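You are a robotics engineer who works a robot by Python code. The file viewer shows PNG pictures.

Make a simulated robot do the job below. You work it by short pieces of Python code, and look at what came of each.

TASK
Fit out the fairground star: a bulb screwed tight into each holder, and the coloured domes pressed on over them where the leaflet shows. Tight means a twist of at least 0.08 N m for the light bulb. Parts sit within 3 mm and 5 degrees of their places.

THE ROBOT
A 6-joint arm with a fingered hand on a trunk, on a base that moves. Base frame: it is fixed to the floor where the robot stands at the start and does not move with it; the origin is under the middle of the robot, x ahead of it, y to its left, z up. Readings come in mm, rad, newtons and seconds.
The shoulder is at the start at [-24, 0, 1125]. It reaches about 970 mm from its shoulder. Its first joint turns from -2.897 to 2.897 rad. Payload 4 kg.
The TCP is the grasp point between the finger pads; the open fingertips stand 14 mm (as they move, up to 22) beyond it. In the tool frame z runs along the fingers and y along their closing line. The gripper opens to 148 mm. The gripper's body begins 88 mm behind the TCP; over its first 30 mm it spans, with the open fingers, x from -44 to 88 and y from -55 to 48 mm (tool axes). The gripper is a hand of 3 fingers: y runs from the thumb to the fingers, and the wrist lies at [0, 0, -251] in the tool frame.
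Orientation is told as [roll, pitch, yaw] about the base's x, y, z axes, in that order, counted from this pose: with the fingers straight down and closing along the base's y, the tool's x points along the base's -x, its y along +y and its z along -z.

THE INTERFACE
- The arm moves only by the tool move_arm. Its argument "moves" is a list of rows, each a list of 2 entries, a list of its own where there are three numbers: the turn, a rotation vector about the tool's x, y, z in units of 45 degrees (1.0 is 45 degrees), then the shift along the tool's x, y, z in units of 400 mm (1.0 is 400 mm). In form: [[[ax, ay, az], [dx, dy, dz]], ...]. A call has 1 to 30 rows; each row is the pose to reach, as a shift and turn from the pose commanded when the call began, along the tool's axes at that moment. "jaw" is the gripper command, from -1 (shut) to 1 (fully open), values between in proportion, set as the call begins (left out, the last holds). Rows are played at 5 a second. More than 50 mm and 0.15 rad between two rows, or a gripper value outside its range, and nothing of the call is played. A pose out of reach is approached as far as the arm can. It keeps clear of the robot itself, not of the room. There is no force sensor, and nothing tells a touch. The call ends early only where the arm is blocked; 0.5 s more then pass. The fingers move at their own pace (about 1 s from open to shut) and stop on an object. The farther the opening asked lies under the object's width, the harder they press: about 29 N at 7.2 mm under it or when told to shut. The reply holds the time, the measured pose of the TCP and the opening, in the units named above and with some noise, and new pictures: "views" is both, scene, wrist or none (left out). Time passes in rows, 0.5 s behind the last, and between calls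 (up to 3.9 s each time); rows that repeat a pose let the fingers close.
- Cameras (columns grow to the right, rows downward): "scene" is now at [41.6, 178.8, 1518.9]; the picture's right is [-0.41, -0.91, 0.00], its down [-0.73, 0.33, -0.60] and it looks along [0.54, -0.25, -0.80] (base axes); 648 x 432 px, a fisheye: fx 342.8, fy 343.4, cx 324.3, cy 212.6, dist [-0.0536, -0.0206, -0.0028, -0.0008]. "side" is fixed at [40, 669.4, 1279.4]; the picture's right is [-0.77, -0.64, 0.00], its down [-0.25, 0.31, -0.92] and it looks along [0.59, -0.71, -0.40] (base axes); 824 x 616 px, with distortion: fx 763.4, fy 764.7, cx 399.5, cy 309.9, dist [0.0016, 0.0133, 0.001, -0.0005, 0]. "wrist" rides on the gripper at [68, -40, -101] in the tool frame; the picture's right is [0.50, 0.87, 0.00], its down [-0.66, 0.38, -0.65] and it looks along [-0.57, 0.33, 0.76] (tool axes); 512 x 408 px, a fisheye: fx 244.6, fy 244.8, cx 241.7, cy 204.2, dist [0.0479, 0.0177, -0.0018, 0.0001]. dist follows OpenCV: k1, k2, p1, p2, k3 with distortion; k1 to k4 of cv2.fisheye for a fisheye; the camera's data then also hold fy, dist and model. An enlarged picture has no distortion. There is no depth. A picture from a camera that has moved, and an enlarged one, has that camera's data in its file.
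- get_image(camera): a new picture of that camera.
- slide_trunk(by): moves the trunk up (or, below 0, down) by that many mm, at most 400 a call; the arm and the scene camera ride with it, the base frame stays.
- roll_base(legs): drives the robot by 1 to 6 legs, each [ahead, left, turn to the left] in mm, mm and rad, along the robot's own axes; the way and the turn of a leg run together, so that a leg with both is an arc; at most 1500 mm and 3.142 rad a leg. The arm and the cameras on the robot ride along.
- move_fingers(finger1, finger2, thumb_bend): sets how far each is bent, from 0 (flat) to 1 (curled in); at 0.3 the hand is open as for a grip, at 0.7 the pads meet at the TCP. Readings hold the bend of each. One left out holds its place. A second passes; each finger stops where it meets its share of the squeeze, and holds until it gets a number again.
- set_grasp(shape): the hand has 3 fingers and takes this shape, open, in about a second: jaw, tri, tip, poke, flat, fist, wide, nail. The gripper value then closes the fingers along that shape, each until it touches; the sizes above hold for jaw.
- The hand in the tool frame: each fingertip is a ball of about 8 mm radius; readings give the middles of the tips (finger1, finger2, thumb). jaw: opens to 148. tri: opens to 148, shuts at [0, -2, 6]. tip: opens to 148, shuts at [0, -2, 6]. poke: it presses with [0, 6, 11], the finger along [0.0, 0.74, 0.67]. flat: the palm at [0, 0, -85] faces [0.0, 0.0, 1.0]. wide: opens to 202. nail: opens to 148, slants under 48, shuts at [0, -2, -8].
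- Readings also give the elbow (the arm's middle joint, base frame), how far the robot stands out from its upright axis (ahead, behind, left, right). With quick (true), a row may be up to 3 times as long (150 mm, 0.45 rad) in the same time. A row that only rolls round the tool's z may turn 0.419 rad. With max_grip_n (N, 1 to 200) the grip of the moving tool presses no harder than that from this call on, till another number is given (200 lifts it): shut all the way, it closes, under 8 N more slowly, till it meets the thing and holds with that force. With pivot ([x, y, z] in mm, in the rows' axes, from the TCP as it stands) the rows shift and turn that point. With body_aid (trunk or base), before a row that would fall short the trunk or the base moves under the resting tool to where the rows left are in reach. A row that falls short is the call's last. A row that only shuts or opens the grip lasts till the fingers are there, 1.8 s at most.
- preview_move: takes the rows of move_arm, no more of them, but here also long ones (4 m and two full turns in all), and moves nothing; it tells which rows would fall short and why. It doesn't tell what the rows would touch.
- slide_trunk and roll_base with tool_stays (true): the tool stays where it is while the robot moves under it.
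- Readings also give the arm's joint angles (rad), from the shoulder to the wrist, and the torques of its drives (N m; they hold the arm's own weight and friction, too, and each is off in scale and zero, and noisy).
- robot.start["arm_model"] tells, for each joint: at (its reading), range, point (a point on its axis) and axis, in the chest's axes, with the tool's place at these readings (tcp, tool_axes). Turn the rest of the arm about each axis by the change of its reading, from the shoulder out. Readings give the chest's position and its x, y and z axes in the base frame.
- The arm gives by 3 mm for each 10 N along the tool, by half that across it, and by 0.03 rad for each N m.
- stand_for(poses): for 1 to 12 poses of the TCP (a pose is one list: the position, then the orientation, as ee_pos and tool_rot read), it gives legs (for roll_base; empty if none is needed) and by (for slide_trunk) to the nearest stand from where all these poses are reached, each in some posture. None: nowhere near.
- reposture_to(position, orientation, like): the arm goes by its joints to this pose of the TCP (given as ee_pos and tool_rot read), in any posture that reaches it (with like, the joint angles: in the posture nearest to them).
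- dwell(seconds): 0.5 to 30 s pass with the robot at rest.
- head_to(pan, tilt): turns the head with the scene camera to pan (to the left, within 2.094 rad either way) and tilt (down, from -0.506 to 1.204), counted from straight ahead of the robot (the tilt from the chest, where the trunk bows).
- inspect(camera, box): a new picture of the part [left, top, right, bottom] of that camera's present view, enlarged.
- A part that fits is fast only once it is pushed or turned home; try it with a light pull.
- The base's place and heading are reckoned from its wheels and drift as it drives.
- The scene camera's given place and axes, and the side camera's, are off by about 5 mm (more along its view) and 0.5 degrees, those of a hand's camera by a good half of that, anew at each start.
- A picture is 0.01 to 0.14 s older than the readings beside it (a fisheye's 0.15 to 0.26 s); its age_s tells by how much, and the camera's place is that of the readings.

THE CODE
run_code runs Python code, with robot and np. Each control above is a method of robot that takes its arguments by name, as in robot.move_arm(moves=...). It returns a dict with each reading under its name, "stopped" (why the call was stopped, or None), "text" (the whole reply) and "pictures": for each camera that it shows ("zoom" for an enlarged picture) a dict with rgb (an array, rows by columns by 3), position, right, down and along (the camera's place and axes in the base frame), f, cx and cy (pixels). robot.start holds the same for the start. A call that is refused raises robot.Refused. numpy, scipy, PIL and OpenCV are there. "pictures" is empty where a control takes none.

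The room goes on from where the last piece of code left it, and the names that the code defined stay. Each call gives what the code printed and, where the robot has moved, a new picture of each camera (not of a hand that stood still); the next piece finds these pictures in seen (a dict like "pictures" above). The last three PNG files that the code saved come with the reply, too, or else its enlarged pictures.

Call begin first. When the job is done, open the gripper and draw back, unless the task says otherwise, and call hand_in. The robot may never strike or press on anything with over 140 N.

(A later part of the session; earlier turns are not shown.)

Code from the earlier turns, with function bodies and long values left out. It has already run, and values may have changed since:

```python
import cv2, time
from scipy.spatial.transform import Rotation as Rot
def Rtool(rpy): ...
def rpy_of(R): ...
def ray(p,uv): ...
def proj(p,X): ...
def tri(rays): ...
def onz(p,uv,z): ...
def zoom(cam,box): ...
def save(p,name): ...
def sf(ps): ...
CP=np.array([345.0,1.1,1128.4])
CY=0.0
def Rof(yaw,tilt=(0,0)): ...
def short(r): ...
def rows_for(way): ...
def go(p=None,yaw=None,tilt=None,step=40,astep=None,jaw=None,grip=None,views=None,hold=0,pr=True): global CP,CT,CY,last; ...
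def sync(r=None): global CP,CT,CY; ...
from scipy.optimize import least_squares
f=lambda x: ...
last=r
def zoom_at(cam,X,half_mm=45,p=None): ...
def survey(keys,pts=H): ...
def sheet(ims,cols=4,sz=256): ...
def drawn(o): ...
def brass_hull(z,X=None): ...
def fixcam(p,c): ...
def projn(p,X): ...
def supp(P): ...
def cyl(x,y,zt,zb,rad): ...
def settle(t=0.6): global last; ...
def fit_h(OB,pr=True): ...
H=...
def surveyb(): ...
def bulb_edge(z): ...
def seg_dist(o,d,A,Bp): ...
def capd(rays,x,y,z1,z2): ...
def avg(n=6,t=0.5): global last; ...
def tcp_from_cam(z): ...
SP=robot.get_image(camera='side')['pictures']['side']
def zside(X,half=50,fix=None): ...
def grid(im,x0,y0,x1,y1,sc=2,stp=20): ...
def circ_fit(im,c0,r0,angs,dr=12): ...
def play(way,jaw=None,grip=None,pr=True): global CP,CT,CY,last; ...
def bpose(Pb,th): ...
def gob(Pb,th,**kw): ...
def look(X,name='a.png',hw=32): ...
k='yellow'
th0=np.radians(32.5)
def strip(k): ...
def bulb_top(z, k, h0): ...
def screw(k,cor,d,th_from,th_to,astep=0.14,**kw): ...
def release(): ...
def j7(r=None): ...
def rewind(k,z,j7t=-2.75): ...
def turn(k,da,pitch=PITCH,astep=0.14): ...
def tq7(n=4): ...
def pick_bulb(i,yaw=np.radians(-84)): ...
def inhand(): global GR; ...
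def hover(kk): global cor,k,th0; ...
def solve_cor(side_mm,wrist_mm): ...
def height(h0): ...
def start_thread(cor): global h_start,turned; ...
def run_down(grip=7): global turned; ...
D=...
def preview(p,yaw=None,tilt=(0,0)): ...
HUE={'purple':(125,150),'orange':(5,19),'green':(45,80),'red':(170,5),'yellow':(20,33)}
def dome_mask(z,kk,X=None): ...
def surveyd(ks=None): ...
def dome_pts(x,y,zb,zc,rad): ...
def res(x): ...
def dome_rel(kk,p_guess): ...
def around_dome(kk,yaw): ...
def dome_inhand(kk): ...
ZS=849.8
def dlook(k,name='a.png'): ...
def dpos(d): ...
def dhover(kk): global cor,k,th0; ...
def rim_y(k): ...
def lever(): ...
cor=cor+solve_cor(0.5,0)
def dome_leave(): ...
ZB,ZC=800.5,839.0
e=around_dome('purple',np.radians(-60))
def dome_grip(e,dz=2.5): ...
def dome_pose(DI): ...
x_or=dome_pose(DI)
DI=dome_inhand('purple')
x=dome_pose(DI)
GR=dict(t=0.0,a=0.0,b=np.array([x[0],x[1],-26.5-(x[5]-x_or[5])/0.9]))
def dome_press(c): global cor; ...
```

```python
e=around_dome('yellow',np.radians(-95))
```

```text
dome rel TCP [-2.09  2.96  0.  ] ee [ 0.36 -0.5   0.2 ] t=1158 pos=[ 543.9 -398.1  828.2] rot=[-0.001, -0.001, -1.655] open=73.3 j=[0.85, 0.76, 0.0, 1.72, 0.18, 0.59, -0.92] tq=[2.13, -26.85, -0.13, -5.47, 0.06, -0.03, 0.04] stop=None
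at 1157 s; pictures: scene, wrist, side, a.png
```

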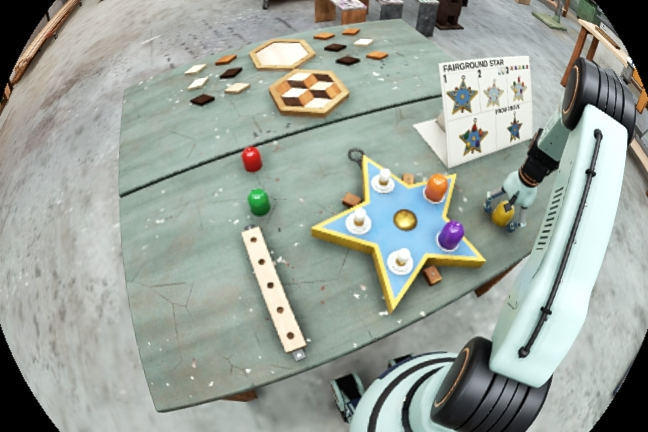

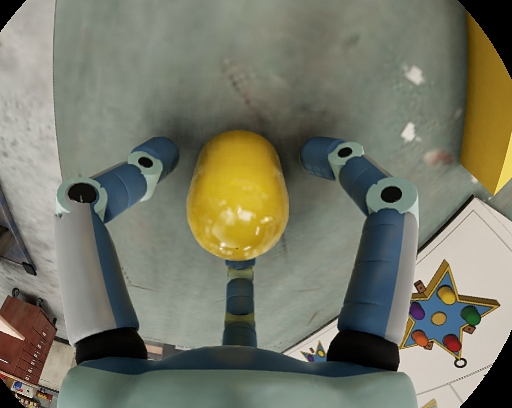

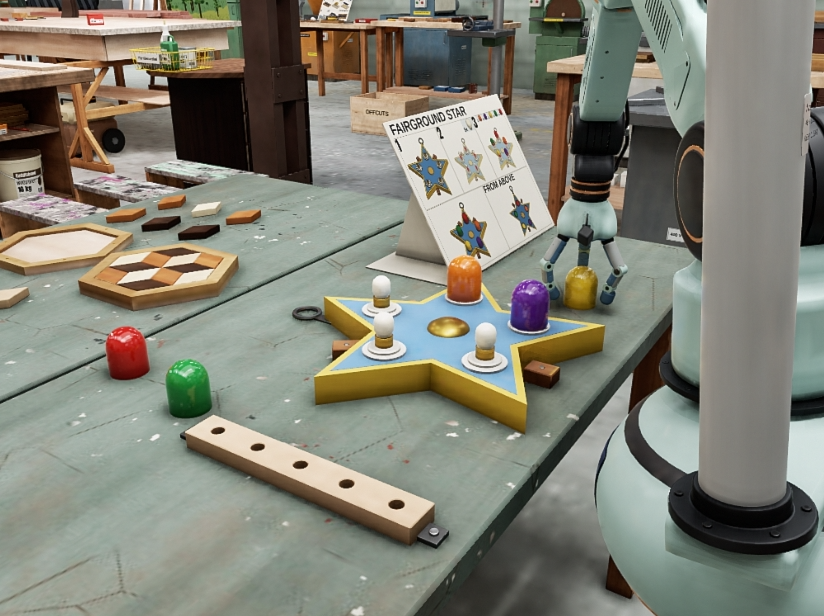

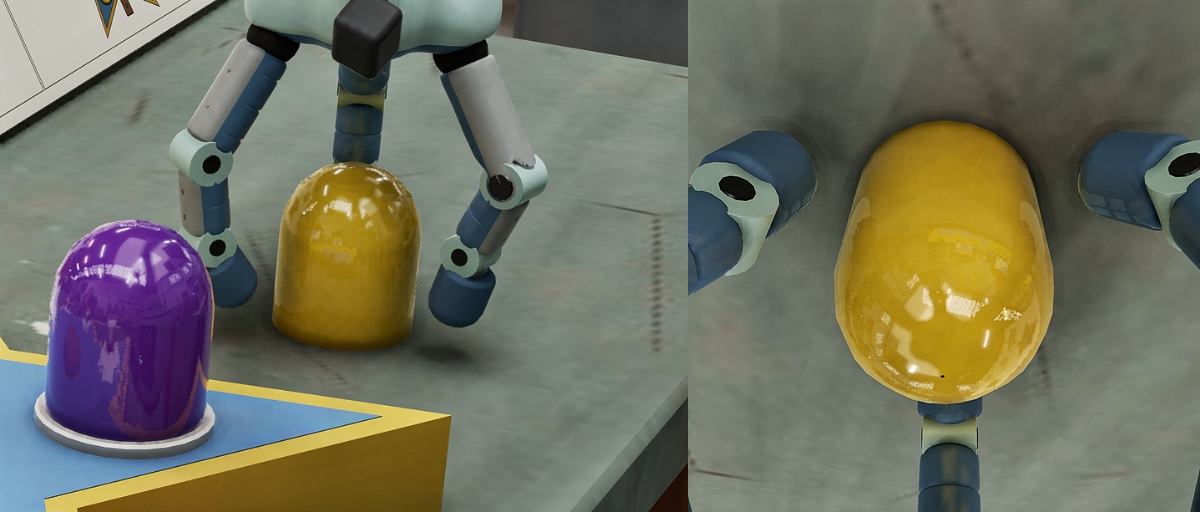

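```python
def dome_inhand(kk,at=(560,170,940)):
    go(at,pr=False); ims=[]; out=[]
    v=SP['position']-CP; az=np.arctan2(v[1],v[0]); ys=az+np.radians([-210,-330,-90])
    if at[1]<-200: ys=ys-0.15
    for y in ys:
        go(yaw=y,pr=False); settle(0.8)
        z=zside(CP-[-4,3,7],half=50); out.append(dict(z=z,y=y,CP=CP.copy(),ee=np.array(last['ee_pos']),hull=dome_mask(z,kk))); ims.append(drawn(out[-1])[60:560,212:612])
    save(np.hstack(ims),'b.png'); return out
dome_grip(0.65*e,dz=0); z_rim=last['ee_pos'][2]
DI=dome_inhand('yellow',(520,-400,905)); 
if all(o['hull'] is not None for o in DI): x=dome_pose(DI)
GR=dict(t=0.0,a=0.0,b=np.array([0,2.5,-27.5])); print(short(last))
```

```text
46.4 [[26.8, 15.4, 6.6], [-27.6, 15.8, 5.8], [-0.3, -30.1, 5.8]] 828.5
offset [0.28 1.17] lean deg [-0.07  0.61] cam [-2.19  4.54]
t=1172 pos=[ 521.  -399.7  904.2] rot=[-0.001, 0.0, 0.272] open=46.0 j=[0.9, 0.58, 0.0, 1.78, 0.16, 0.7, -2.87] tq=[2.05, -24.68, -0.08, -5.86, 0.05, -0.1, 0.08] stop=None
at 1172 s; pictures: scene, wrist, side, b.png
```

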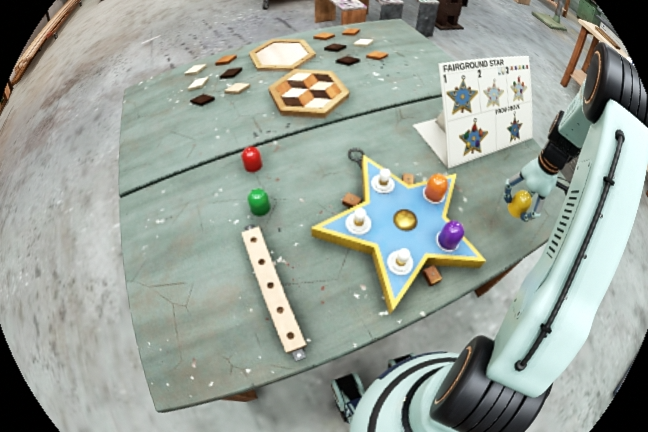

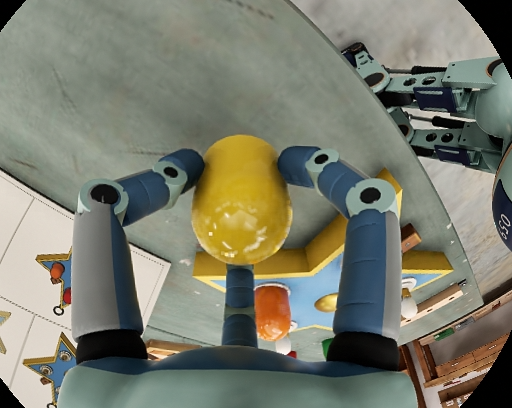

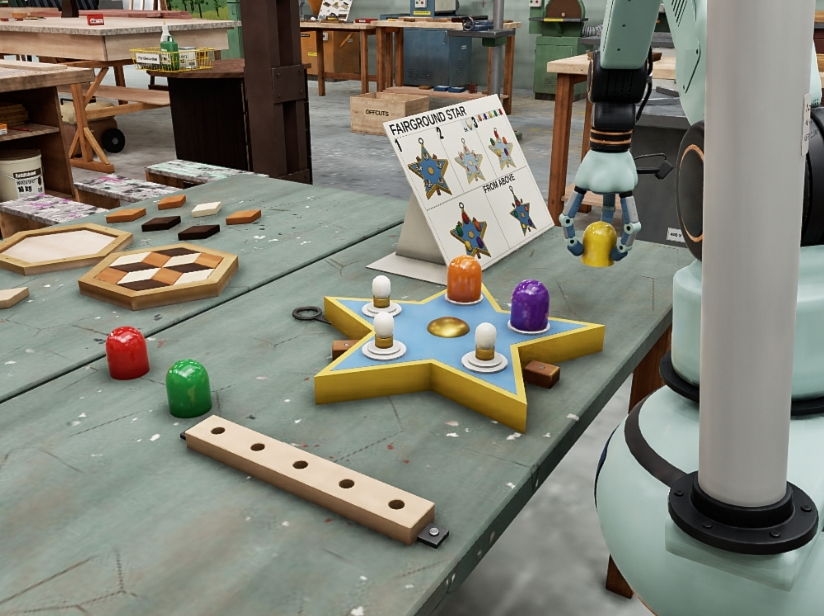

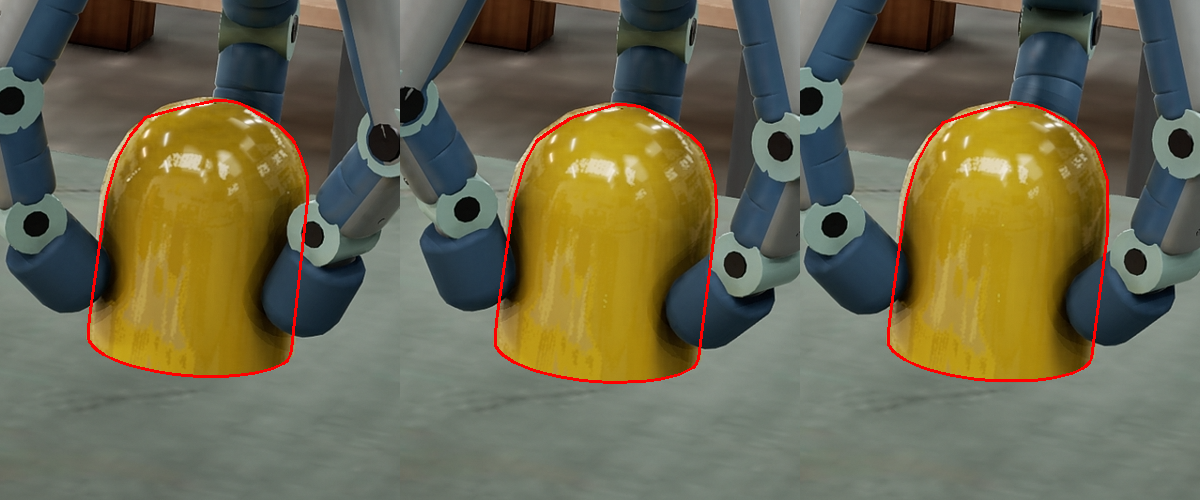

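```python
GR['b'][:2]=[0.2,1.5]
zs,zw=dhover('yellow')
```

```text
[504.17 -59.27 880.3 ] t=1178 pos=[503.5 -58.7 879. ] rot=[-0.001, 0.001, 0.571] open=46.5 j=[0.19, 0.28, 0.0, 2.48, 0.09, 0.26, -2.42] tq=[0.16, -16.3, 0.04, -3.51, 0.06, -0.12, 0.07] stop=None
at 1178 s; pictures: scene, wrist, side, a.png
```

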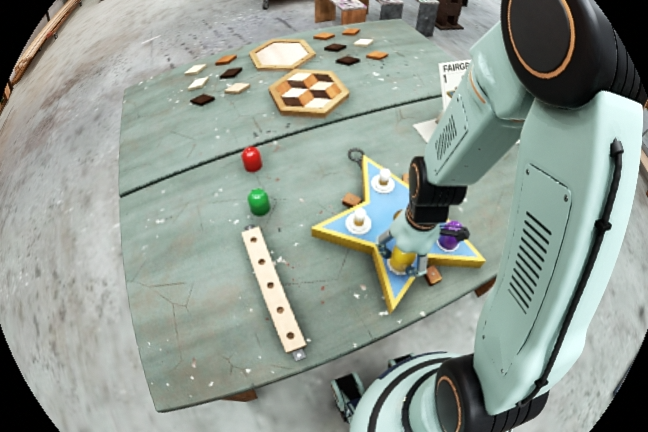

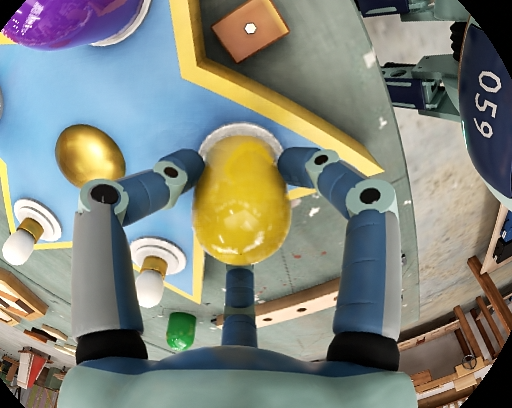

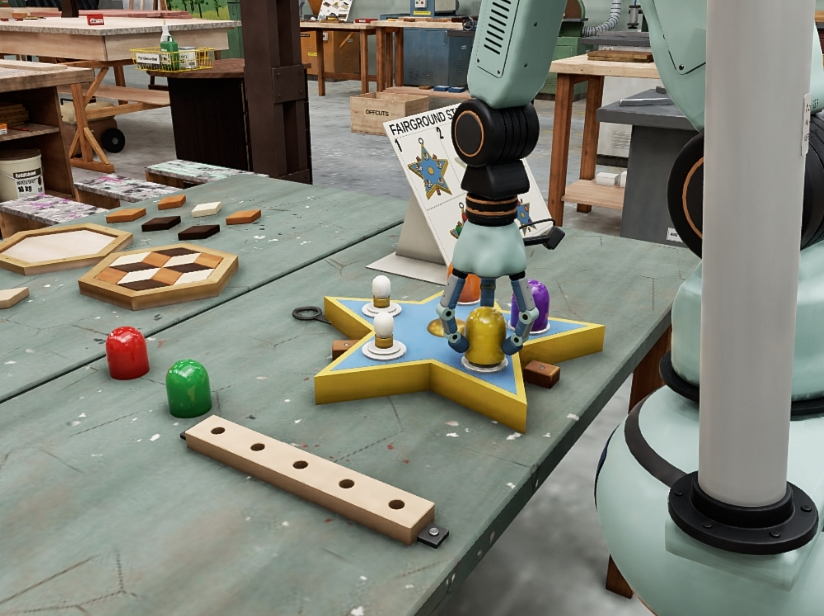

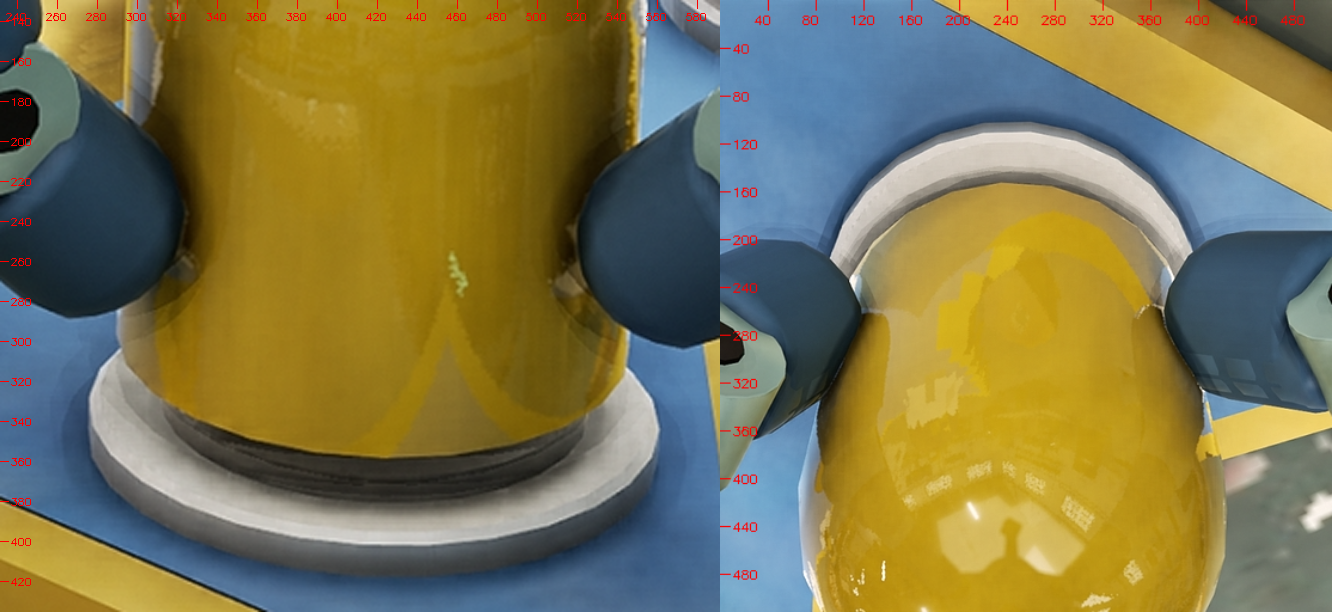

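```python
ok=dome_press(solve_cor(-0.5,0.2))
```

```text
0.5 rim down 0.9 368 ee-cmd [-0.03  2.28 -1.4 ] F~ -0.1 [ 0.17 -3.37  0.05 -0.08] 46.2
-1.0 rim down 1.1 369 ee-cmd [ 0.17  1.08 -1.  ] F~ 0.0 [ 0.11 -3.25  0.06 -0.11] 46.5
-2.5 rim down 3.4 379 ee-cmd [-2.03  1.38 -1.1 ] F~ -0.8 [ 0.16 -3.23  0.06 -0.07] 46.2
-4.0 rim down 4.5 384 ee-cmd [ 0.27  1.68 -0.1 ] F~ -1.0 [ 0.13 -3.13  0.04 -0.1 ] 46.2
-5.5 rim down 5.7 389 ee-cmd [0.47 0.58 1.3 ] F~ 2.5 [ 0.83 -2.57 -0.02  0.02] 46.2
-7.0 rim down 5.7 389 ee-cmd [0.57 0.68 2.5 ] F~ 6.8 [ 0.46 -2.17  0.03 -0.  ] 46.2
-8.5 rim down 5.7 389 ee-cmd [-0.23  0.98  1.8 ] F~ 11.0 [ 1.18 -1.77 -0.04 -0.02] 46.6
-10.0 rim down 5.7 389 ee-cmd [-0.03  1.18  2.9 ] F~ 15.8 [ 0.26 -1.34  0.02 -0.02] 46.5
-3.7 rim down 5.7 389 ee-cmd [-0.93  1.18 -1.93] F~ -3.5 [ 0.15 -3.48  0.05 -0.14] 45.9
-2.5 rim down 5.7 389 ee-cmd [-0.93  1.18 -3.13] F~ -5.0 [ 0.25 -3.75  0.05 -0.2 ] 45.9
-1.5 rim down 5.7 389 ee-cmd [-0.93  1.18 -3.83] F~ -9.0 [ 0.3  -4.22  0.03 -0.31] 46.2
contact at -3.668373715168898 fast True
yellow rim after letting go 389
at 1209 s; pictures: scene, wrist, side, b.png, c.png
```

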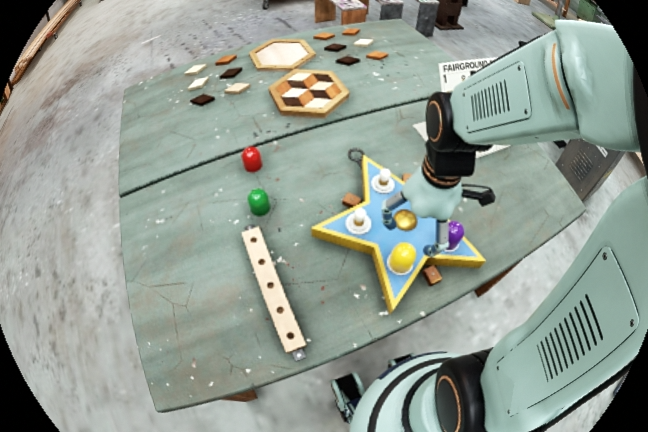

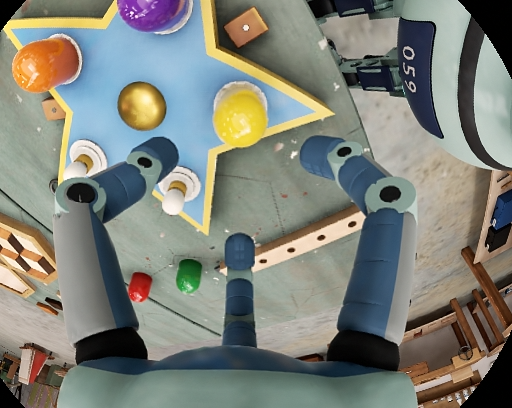

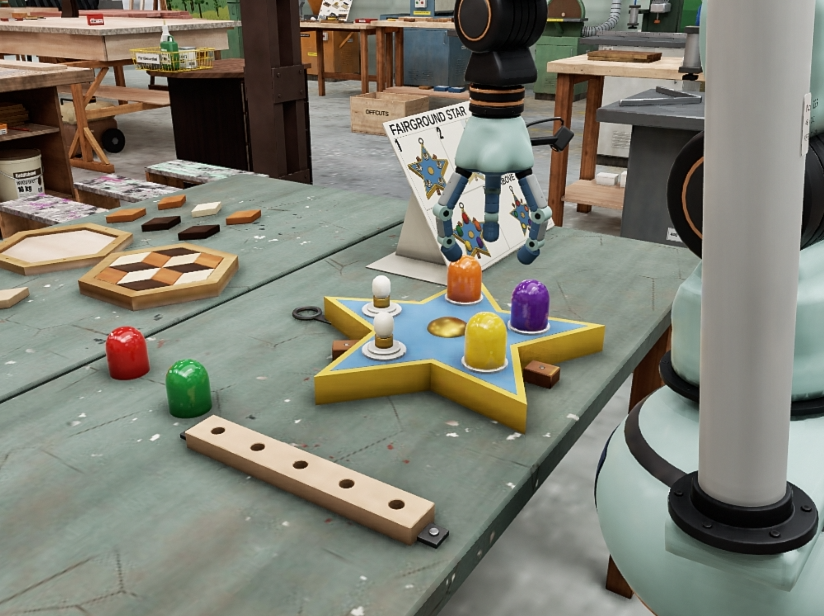

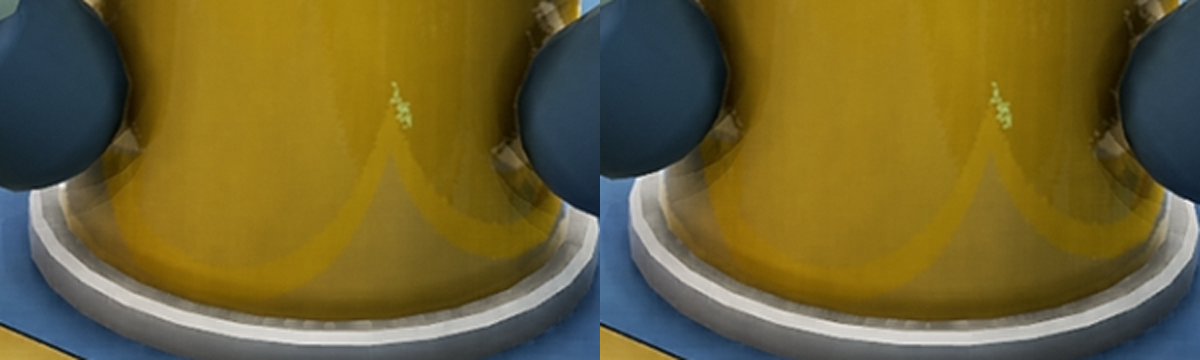

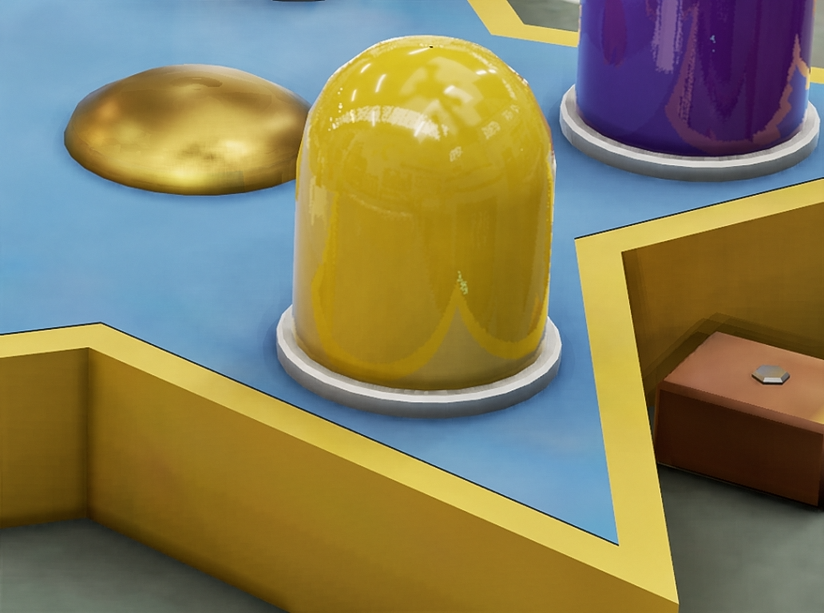

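```python
go([700,150,1000],yaw=np.radians(-60),pr=False)
az=np.arctan2(195,706)
for t in [0,0.05,0.09,0.13]:
    tl=t*np.array([np.sin(az),-np.cos(az)])
    print(t,[preview([D['red'][0]+2,D['red'][1],zz],tilt=tl).split('\n')[0][:75] for zz in (830,900,940)])
```

```text
0 ['would fall short: row 1 (row 1: the arm is stretched; short by 13.0 mm and ', 'would fall short: row 1 (row 1: the arm is stretched; short by 11.0 mm and ', 'would fall short: row 1 (row 1: the arm is stretched; short by 13.0 mm and ']
0.05 ['every row is in reach', 'every row is in reach', 'every row is in reach']
0.09 ['every row is in reach', 'every row is in reach', 'every row is in reach']
0.13 ['every row is in reach', 'every row is in reach', 'every row is in reach']
at 1211 s; pictures: scene, wrist, side
```

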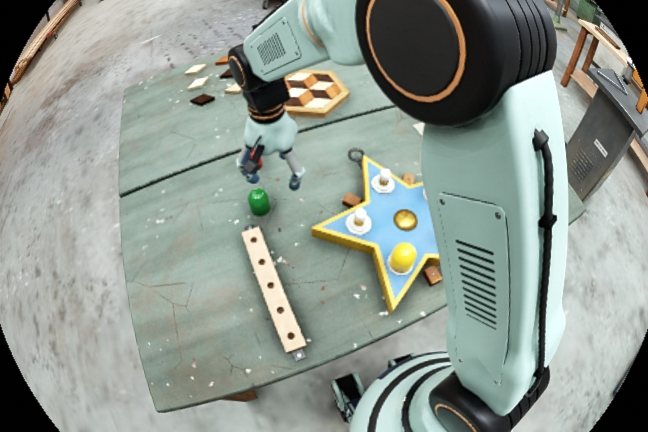

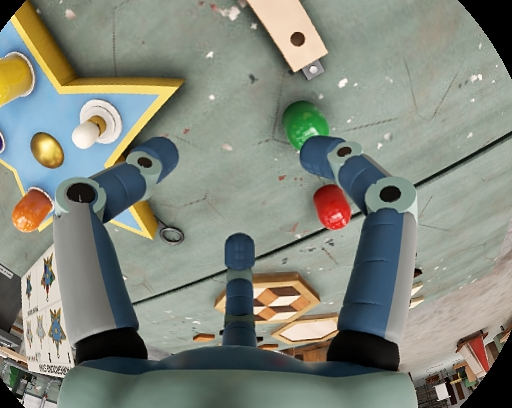

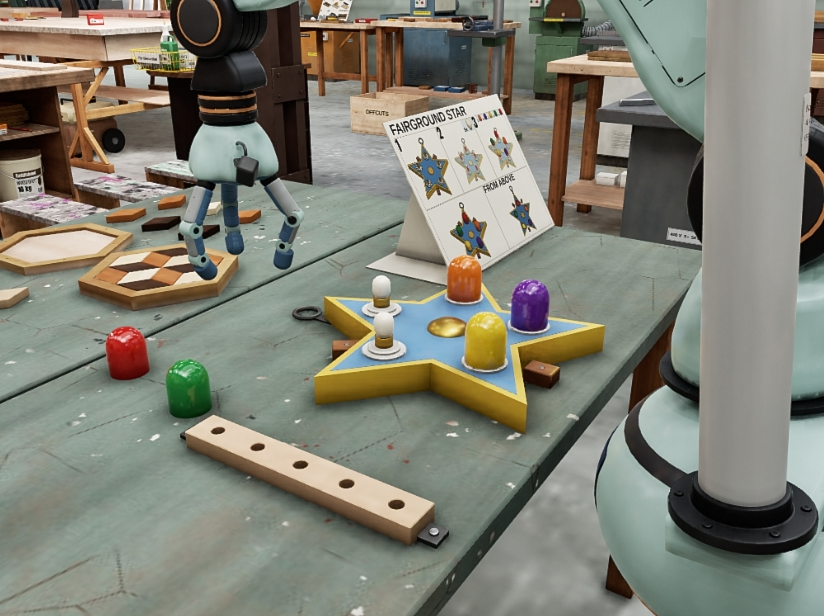

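```python
tl=0.10*np.array([np.sin(az),-np.cos(az)])
go([840,190,960],tilt=tl,pr=False); go([D['red'][0]-2,D['red'][1],900],step=25,pr=False); settle()
e,z=dome_rel('red',D['red']); print(e,short(last))
go([D['red'][0]-2,D['red'][1],830],step=12,pr=False); settle()
e,z=dome_rel('red',D['red']); print(e,np.array(last['ee_pos'])-CP,short(last))
zs=zside(CP-[-4,3,7],half=60); save(np.hstack([cv2.resize(zs['rgb'],(688,512)),cv2.resize(z['rgb'],(512,512))]),'a.png')
```

```text
[ 0.82 -0.31  0.  ] t=1214 pos=[902.6 196.5 899.1] rot=[0.095, -0.029, -1.048] open=73.9 j=[-0.28, 1.09, 0.0, 0.66, -0.04, 1.16, -0.24] tq=[-1.1, -34.65, -0.18, -7.66, 0.07, -0.24, 0.06] stop=None
[-0.22 -0.34  0.  ] [-0.69  1.74 -1.3 ] t=1217 pos=[903.4 197.1 828.7] rot=[0.095, -0.029, -1.048] open=73.9 j=[-0.28, 1.2, 0.0, 0.64, -0.04, 1.07, -0.23] tq=[-1.17, -34.94, -0.14, -7.72, 0.07, -0.15, 0.06] stop=None
at 1217 s; pictures: scene, wrist, side, a.png
```

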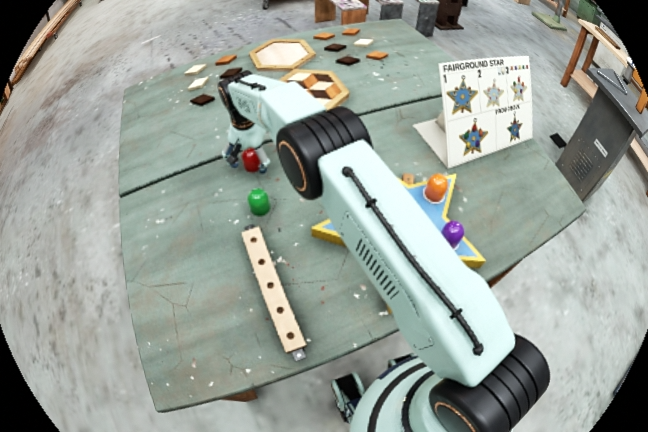

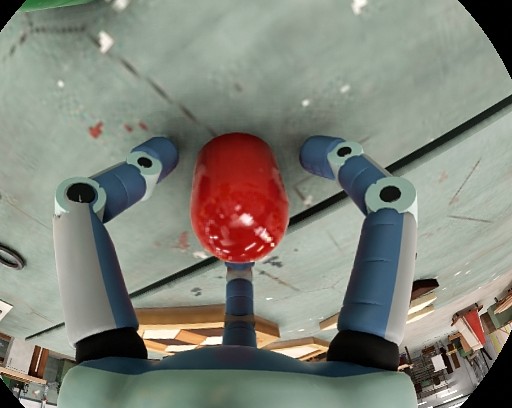

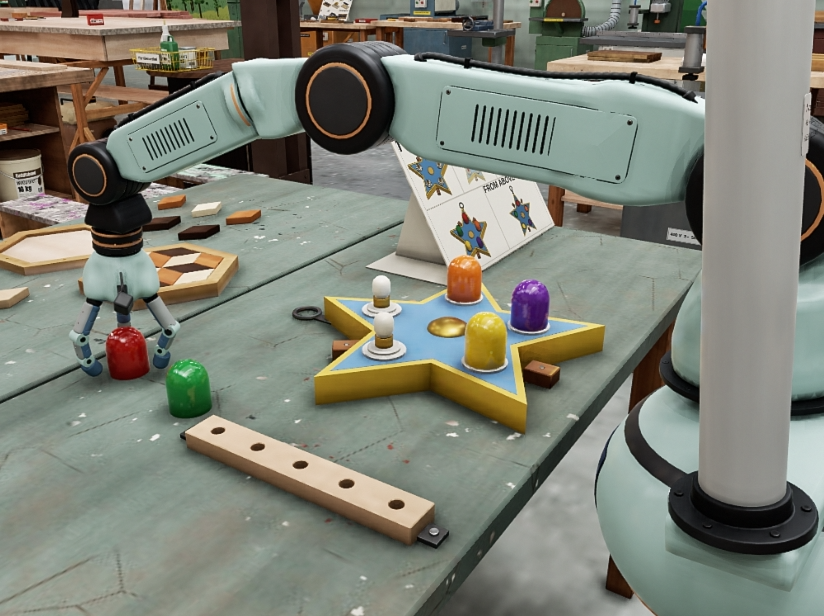

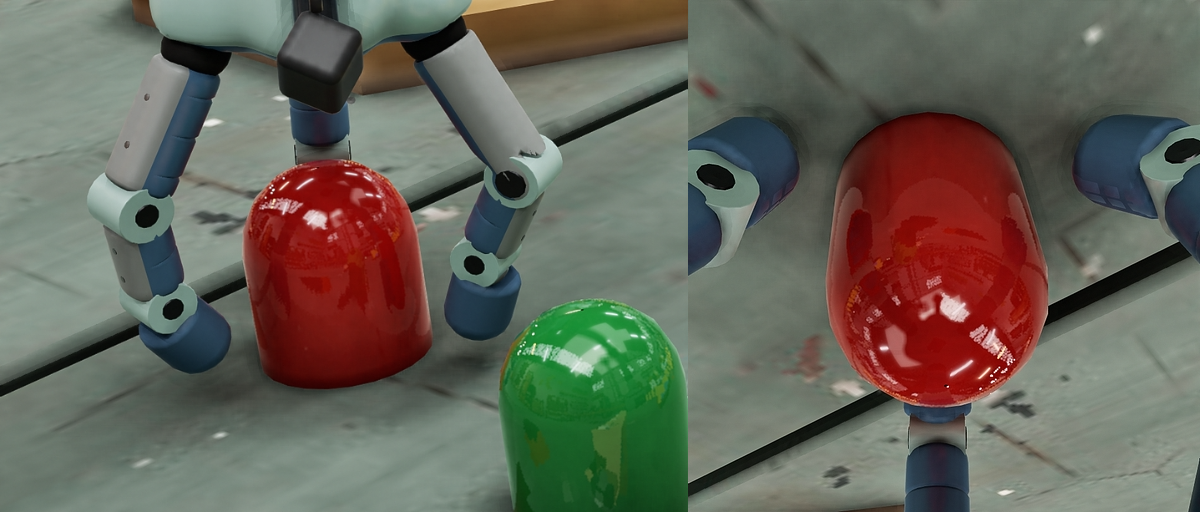

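```python
dome_grip(0.7*e,dz=0)
go([560,170,940],tilt=(0,0),pr=False)
DI=dome_inhand('red'); x=dome_pose(DI); print(short(last))
```

```text
45.9 [[27.0, 15.3, 6.7], [-27.1, 15.8, 6.0], [0.1, -28.8, 6.4]] 829.5
offset [-0.07 -0.18] lean deg [-3.81  1.47] cam [-0.87  7.92]
t=1233 pos=[559.2 171.1 937.4] rot=[-0.003, 0.0, 0.809] open=46.1 j=[-0.46, 0.27, 0.0, 2.18, -0.12, 0.58, -1.83] tq=[-0.84, -18.31, -0.07, -5.39, 0.04, -0.09, 0.1] stop=None
at 1233 s; pictures: scene, wrist, side, b.png
```

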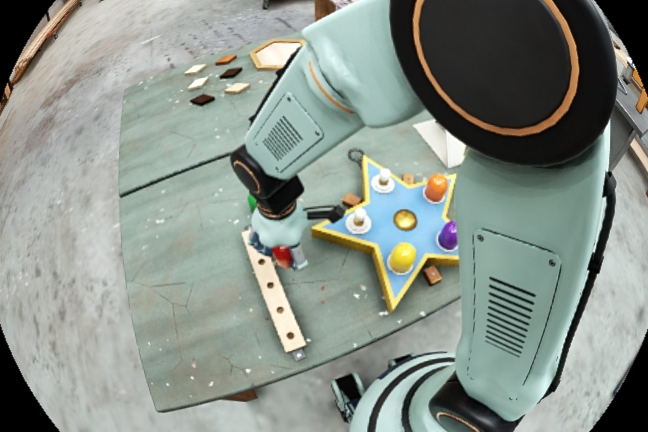

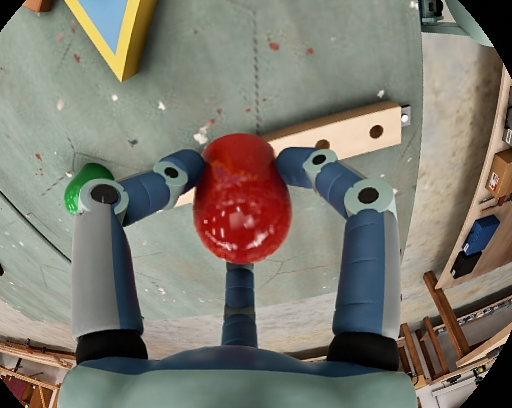

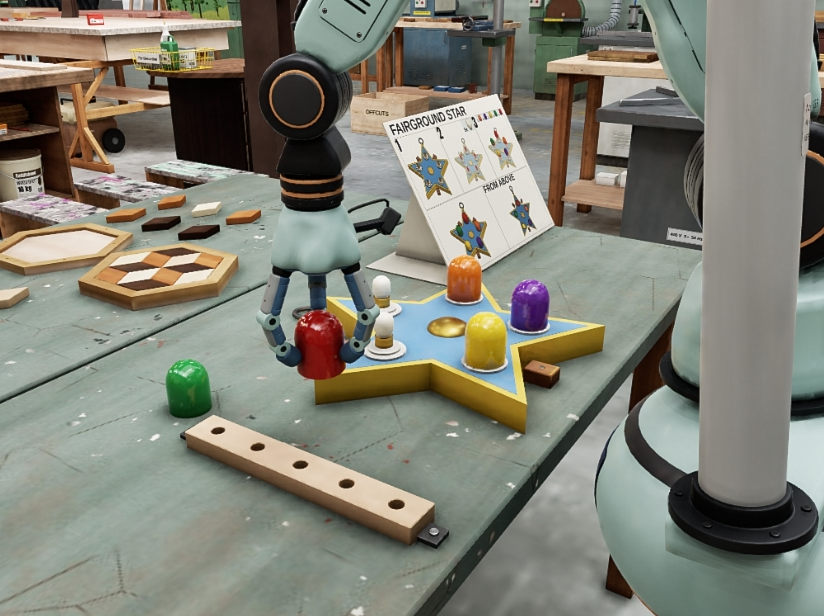

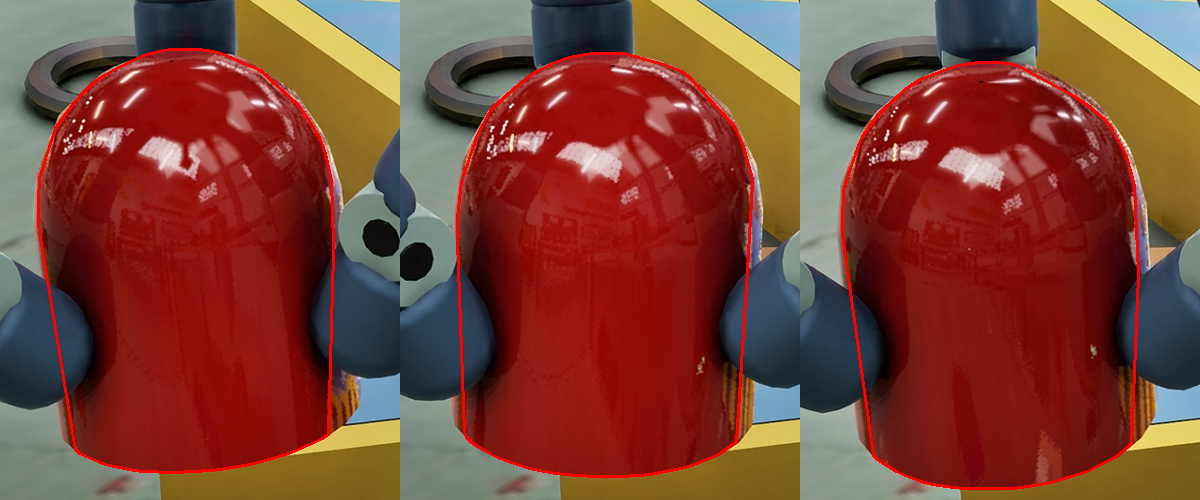

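```python
GR=dict(t=np.radians(4.5),a=np.radians(-109.2),b=np.array([-0.2,-0.3,-28.5]))
zs,zw=dhover('red')
save(zs,'c.png')
```

```text
[ 712.51 -103.87  881.24] t=1239 pos=[ 711.5 -101.5  881.4] rot=[0.072, -0.02, 0.717] open=45.9 j=[0.23, 0.62, 0.0, 1.7, 0.13, 0.74, -2.62] tq=[0.48, -26.19, -0.13, -5.83, 0.07, -0.03, 0.05] stop=None
at 1239 s; pictures: scene, wrist, side, a.png, c.png
```

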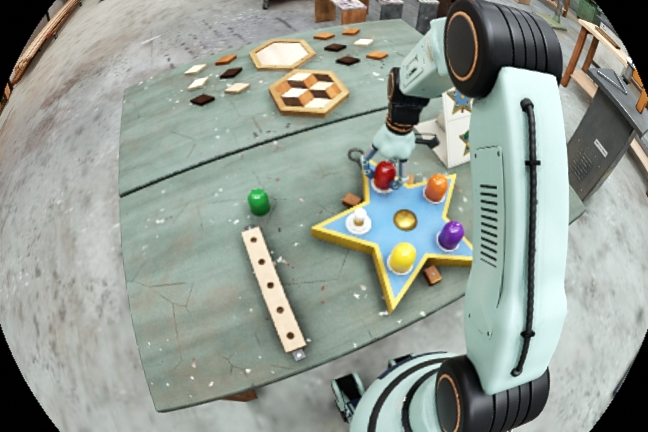

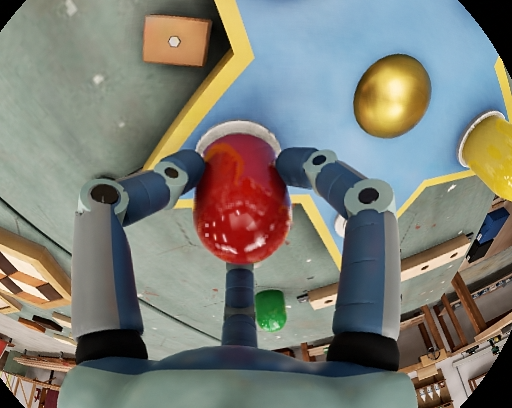

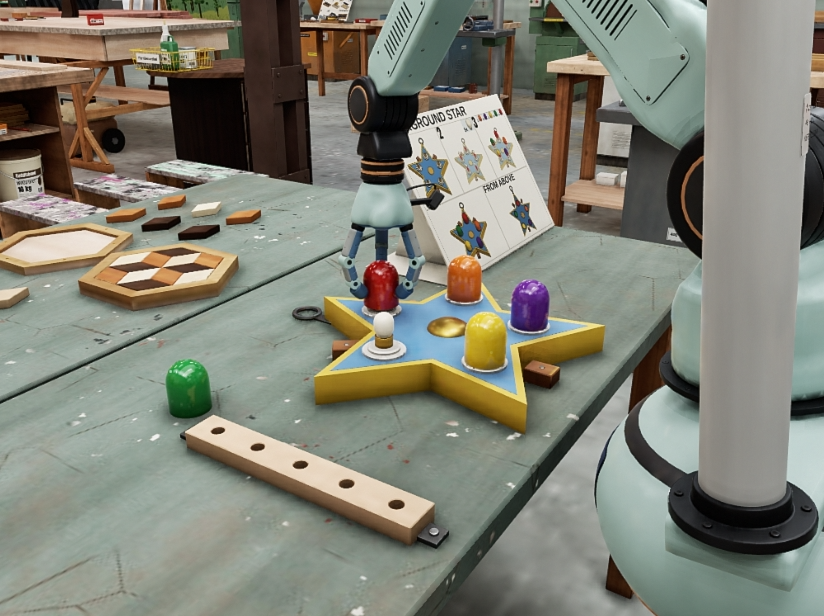

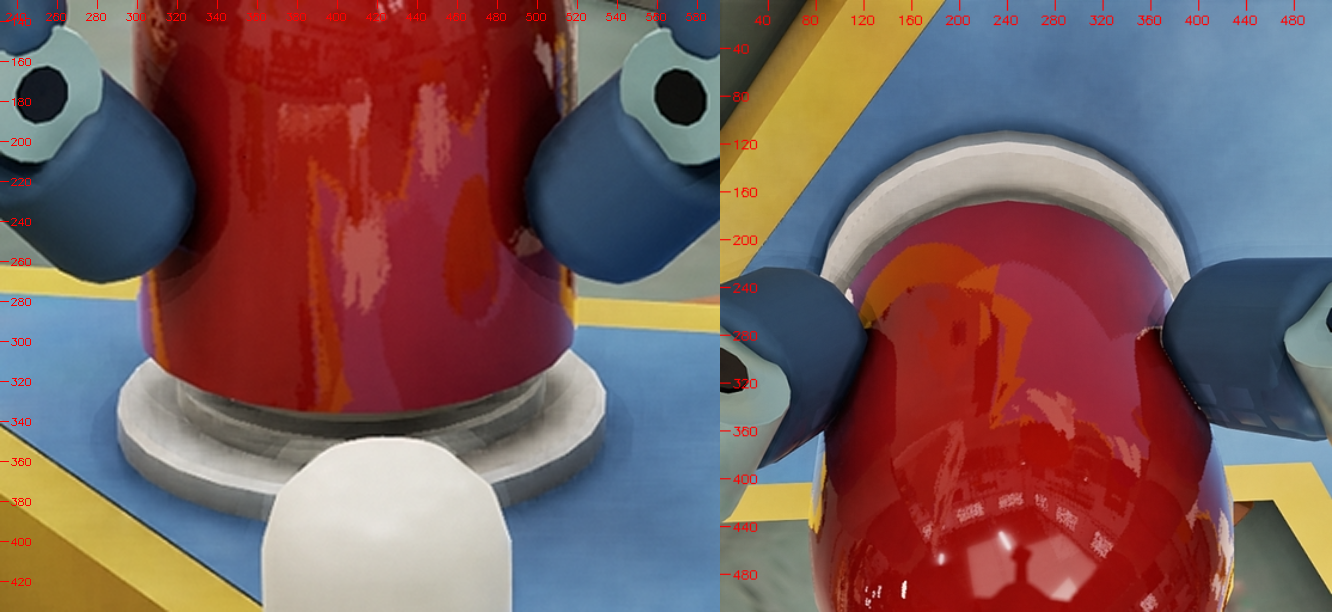

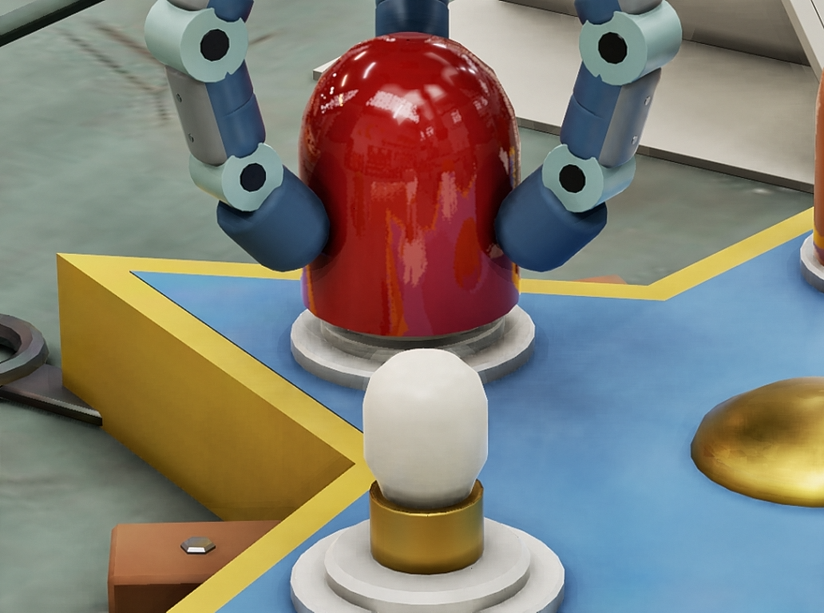

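```python
COLS={'red':(345,360)}
def rim_y(k):
    X=np.array([H[k][0],H[k][1],ZS]); z=zside(X-[-4,3,7],half=50)
    hsv=cv2.cvtColor(z['rgb'],cv2.COLOR_RGB2HSV).astype(int); a,b=HUE[k]; c0,c1=COLS.get(k,(395,435))
    if k=='green': a,b=40,92
    hm=((hsv[...,0]>=a-6)&(hsv[...,0]<=b+3)) if a<b else ((hsv[...,0]>=a-6)|(hsv[...,0]<=b+3))
    m=(hm&(hsv[...,1]>70)&(hsv[...,2]>25))[:,c0:c1].mean(1)>0.6
    ys=np.where(m[:400])[0]; v=H[k]-SP['position']; sc=z['f']/np.linalg.norm(v)*np.hypot(v[0],v[1])/np.linalg.norm(v)
    return ys.max(),sc,z
ok=dome_press(solve_cor(-0.3,0.2))
```

```text
0.5 rim down 1.5 340 ee-cmd [-0.45  0.97  0.66] F~ 0.2 [ 0.49 -5.97  0.08 -0.02] 45.7
-1.0 rim down 3.6 348 ee-cmd [-0.15  0.37 -0.54] F~ -0.1 [ 0.61 -5.91  0.07 -0.03] 45.7
-2.5 rim down 4.8 353 ee-cmd [-0.35  0.57 -0.84] F~ 0.3 [ 0.56 -5.9   0.07 -0.04] 45.7
-4.0 rim down 6.9 361 ee-cmd [ 0.35  2.77 -0.74] F~ -0.3 [ 0.63 -5.86  0.08 -0.04] 45.7
-5.5 rim down 7.4 363 ee-cmd [-0.75  1.17  0.56] F~ 2.7 [ 0.57 -5.31  0.07  0.02] 46.2
-7.0 rim down 7.1 362 ee-cmd [-0.75  1.17  1.96] F~ 6.5 [ 0.44 -4.67  0.01 -0.11] 46.2
-8.5 rim down 7.1 362 ee-cmd [-2.15  1.87  2.46] F~ 11.9 [ 0.17 -3.84  0.05 -0.33] 46.1
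-10.0 rim down 7.1 362 ee-cmd [-2.05  1.87  3.66] F~ 14.4 [ 0.45 -3.44 -0.05 -0.49] 46.3
-5.1 rim down 7.1 362 ee-cmd [ 0.55  1.07 -0.63] F~ 0.1 [ 0.11 -6.17  0.15 -0.26] 46.3
-3.9 rim down 7.1 362 ee-cmd [ 0.55  1.07 -1.63] F~ -3.3 [ 0.42 -6.82  0.1  -0.19] 46.4
-2.9 rim down 7.4 363 ee-cmd [ 0.45  1.07 -2.43] F~ -3.3 [ 0.42 -6.79  0.12 -0.13] 45.8
contact at -5.1137821624165465 fast True
red rim after letting go 362
at 1270 s; pictures: scene, wrist, side, b.png, c.png
```

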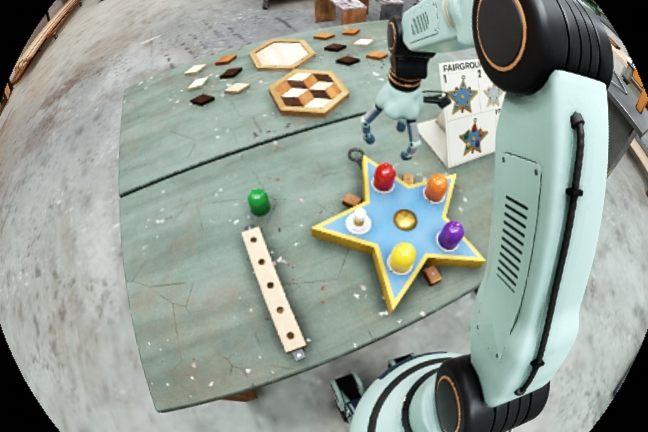

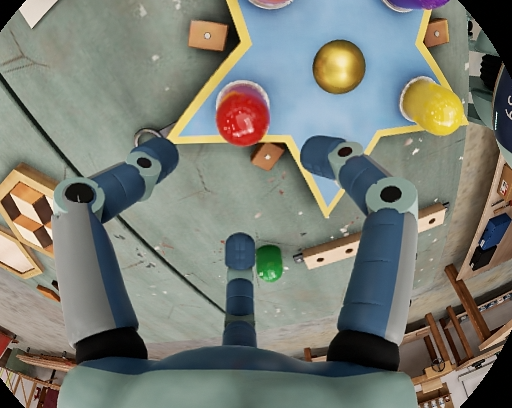

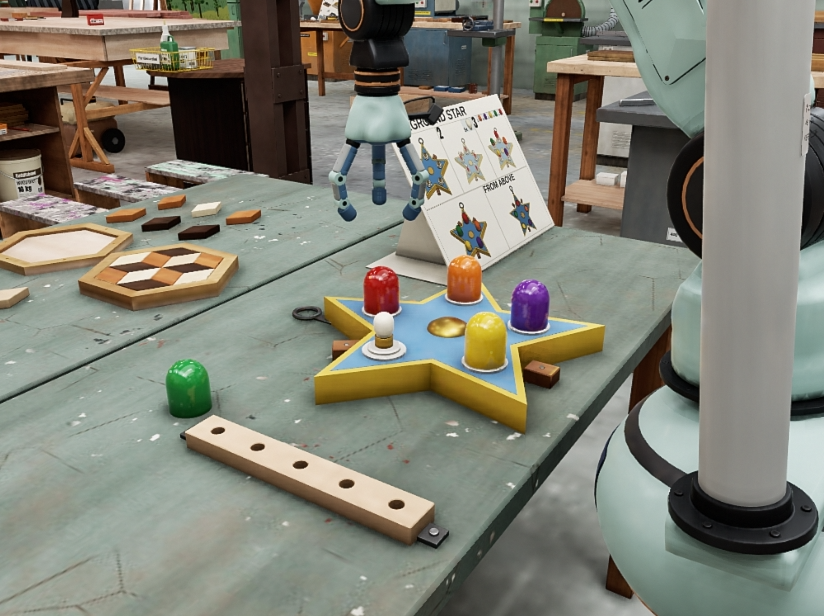

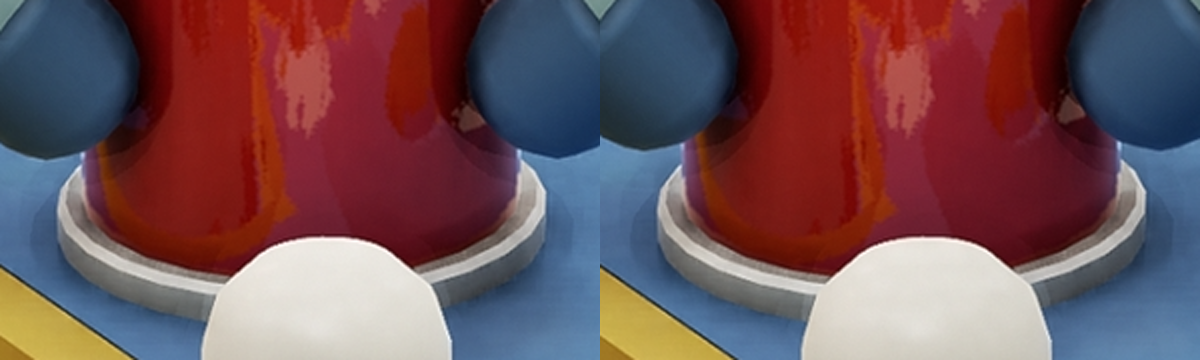

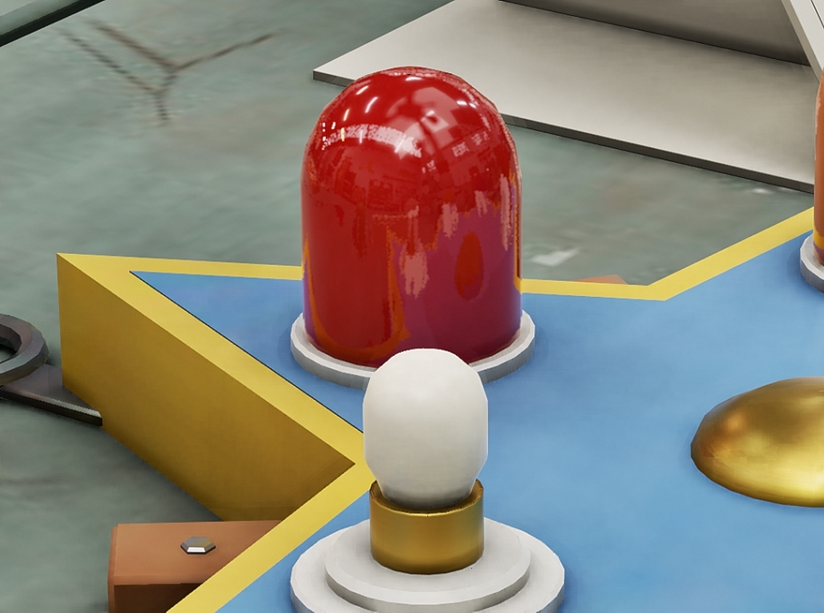

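```python
e=around_dome('green',np.radians(-52))
```

```text
dome rel TCP [0.28 0.39 0.  ] ee [-2.4   1.09  0.3 ] t=1276 pos=[758.  203.8 828.3] rot=[-0.006, -0.001, -0.906] open=74.4 j=[-0.35, 0.85, 0.0, 1.42, -0.07, 0.76, -0.27] tq=[-1.24, -30.01, -0.17, -6.4, 0.09, -0.06, 0.06] stop=None
at 1276 s; pictures: scene, wrist, side, a.png
```

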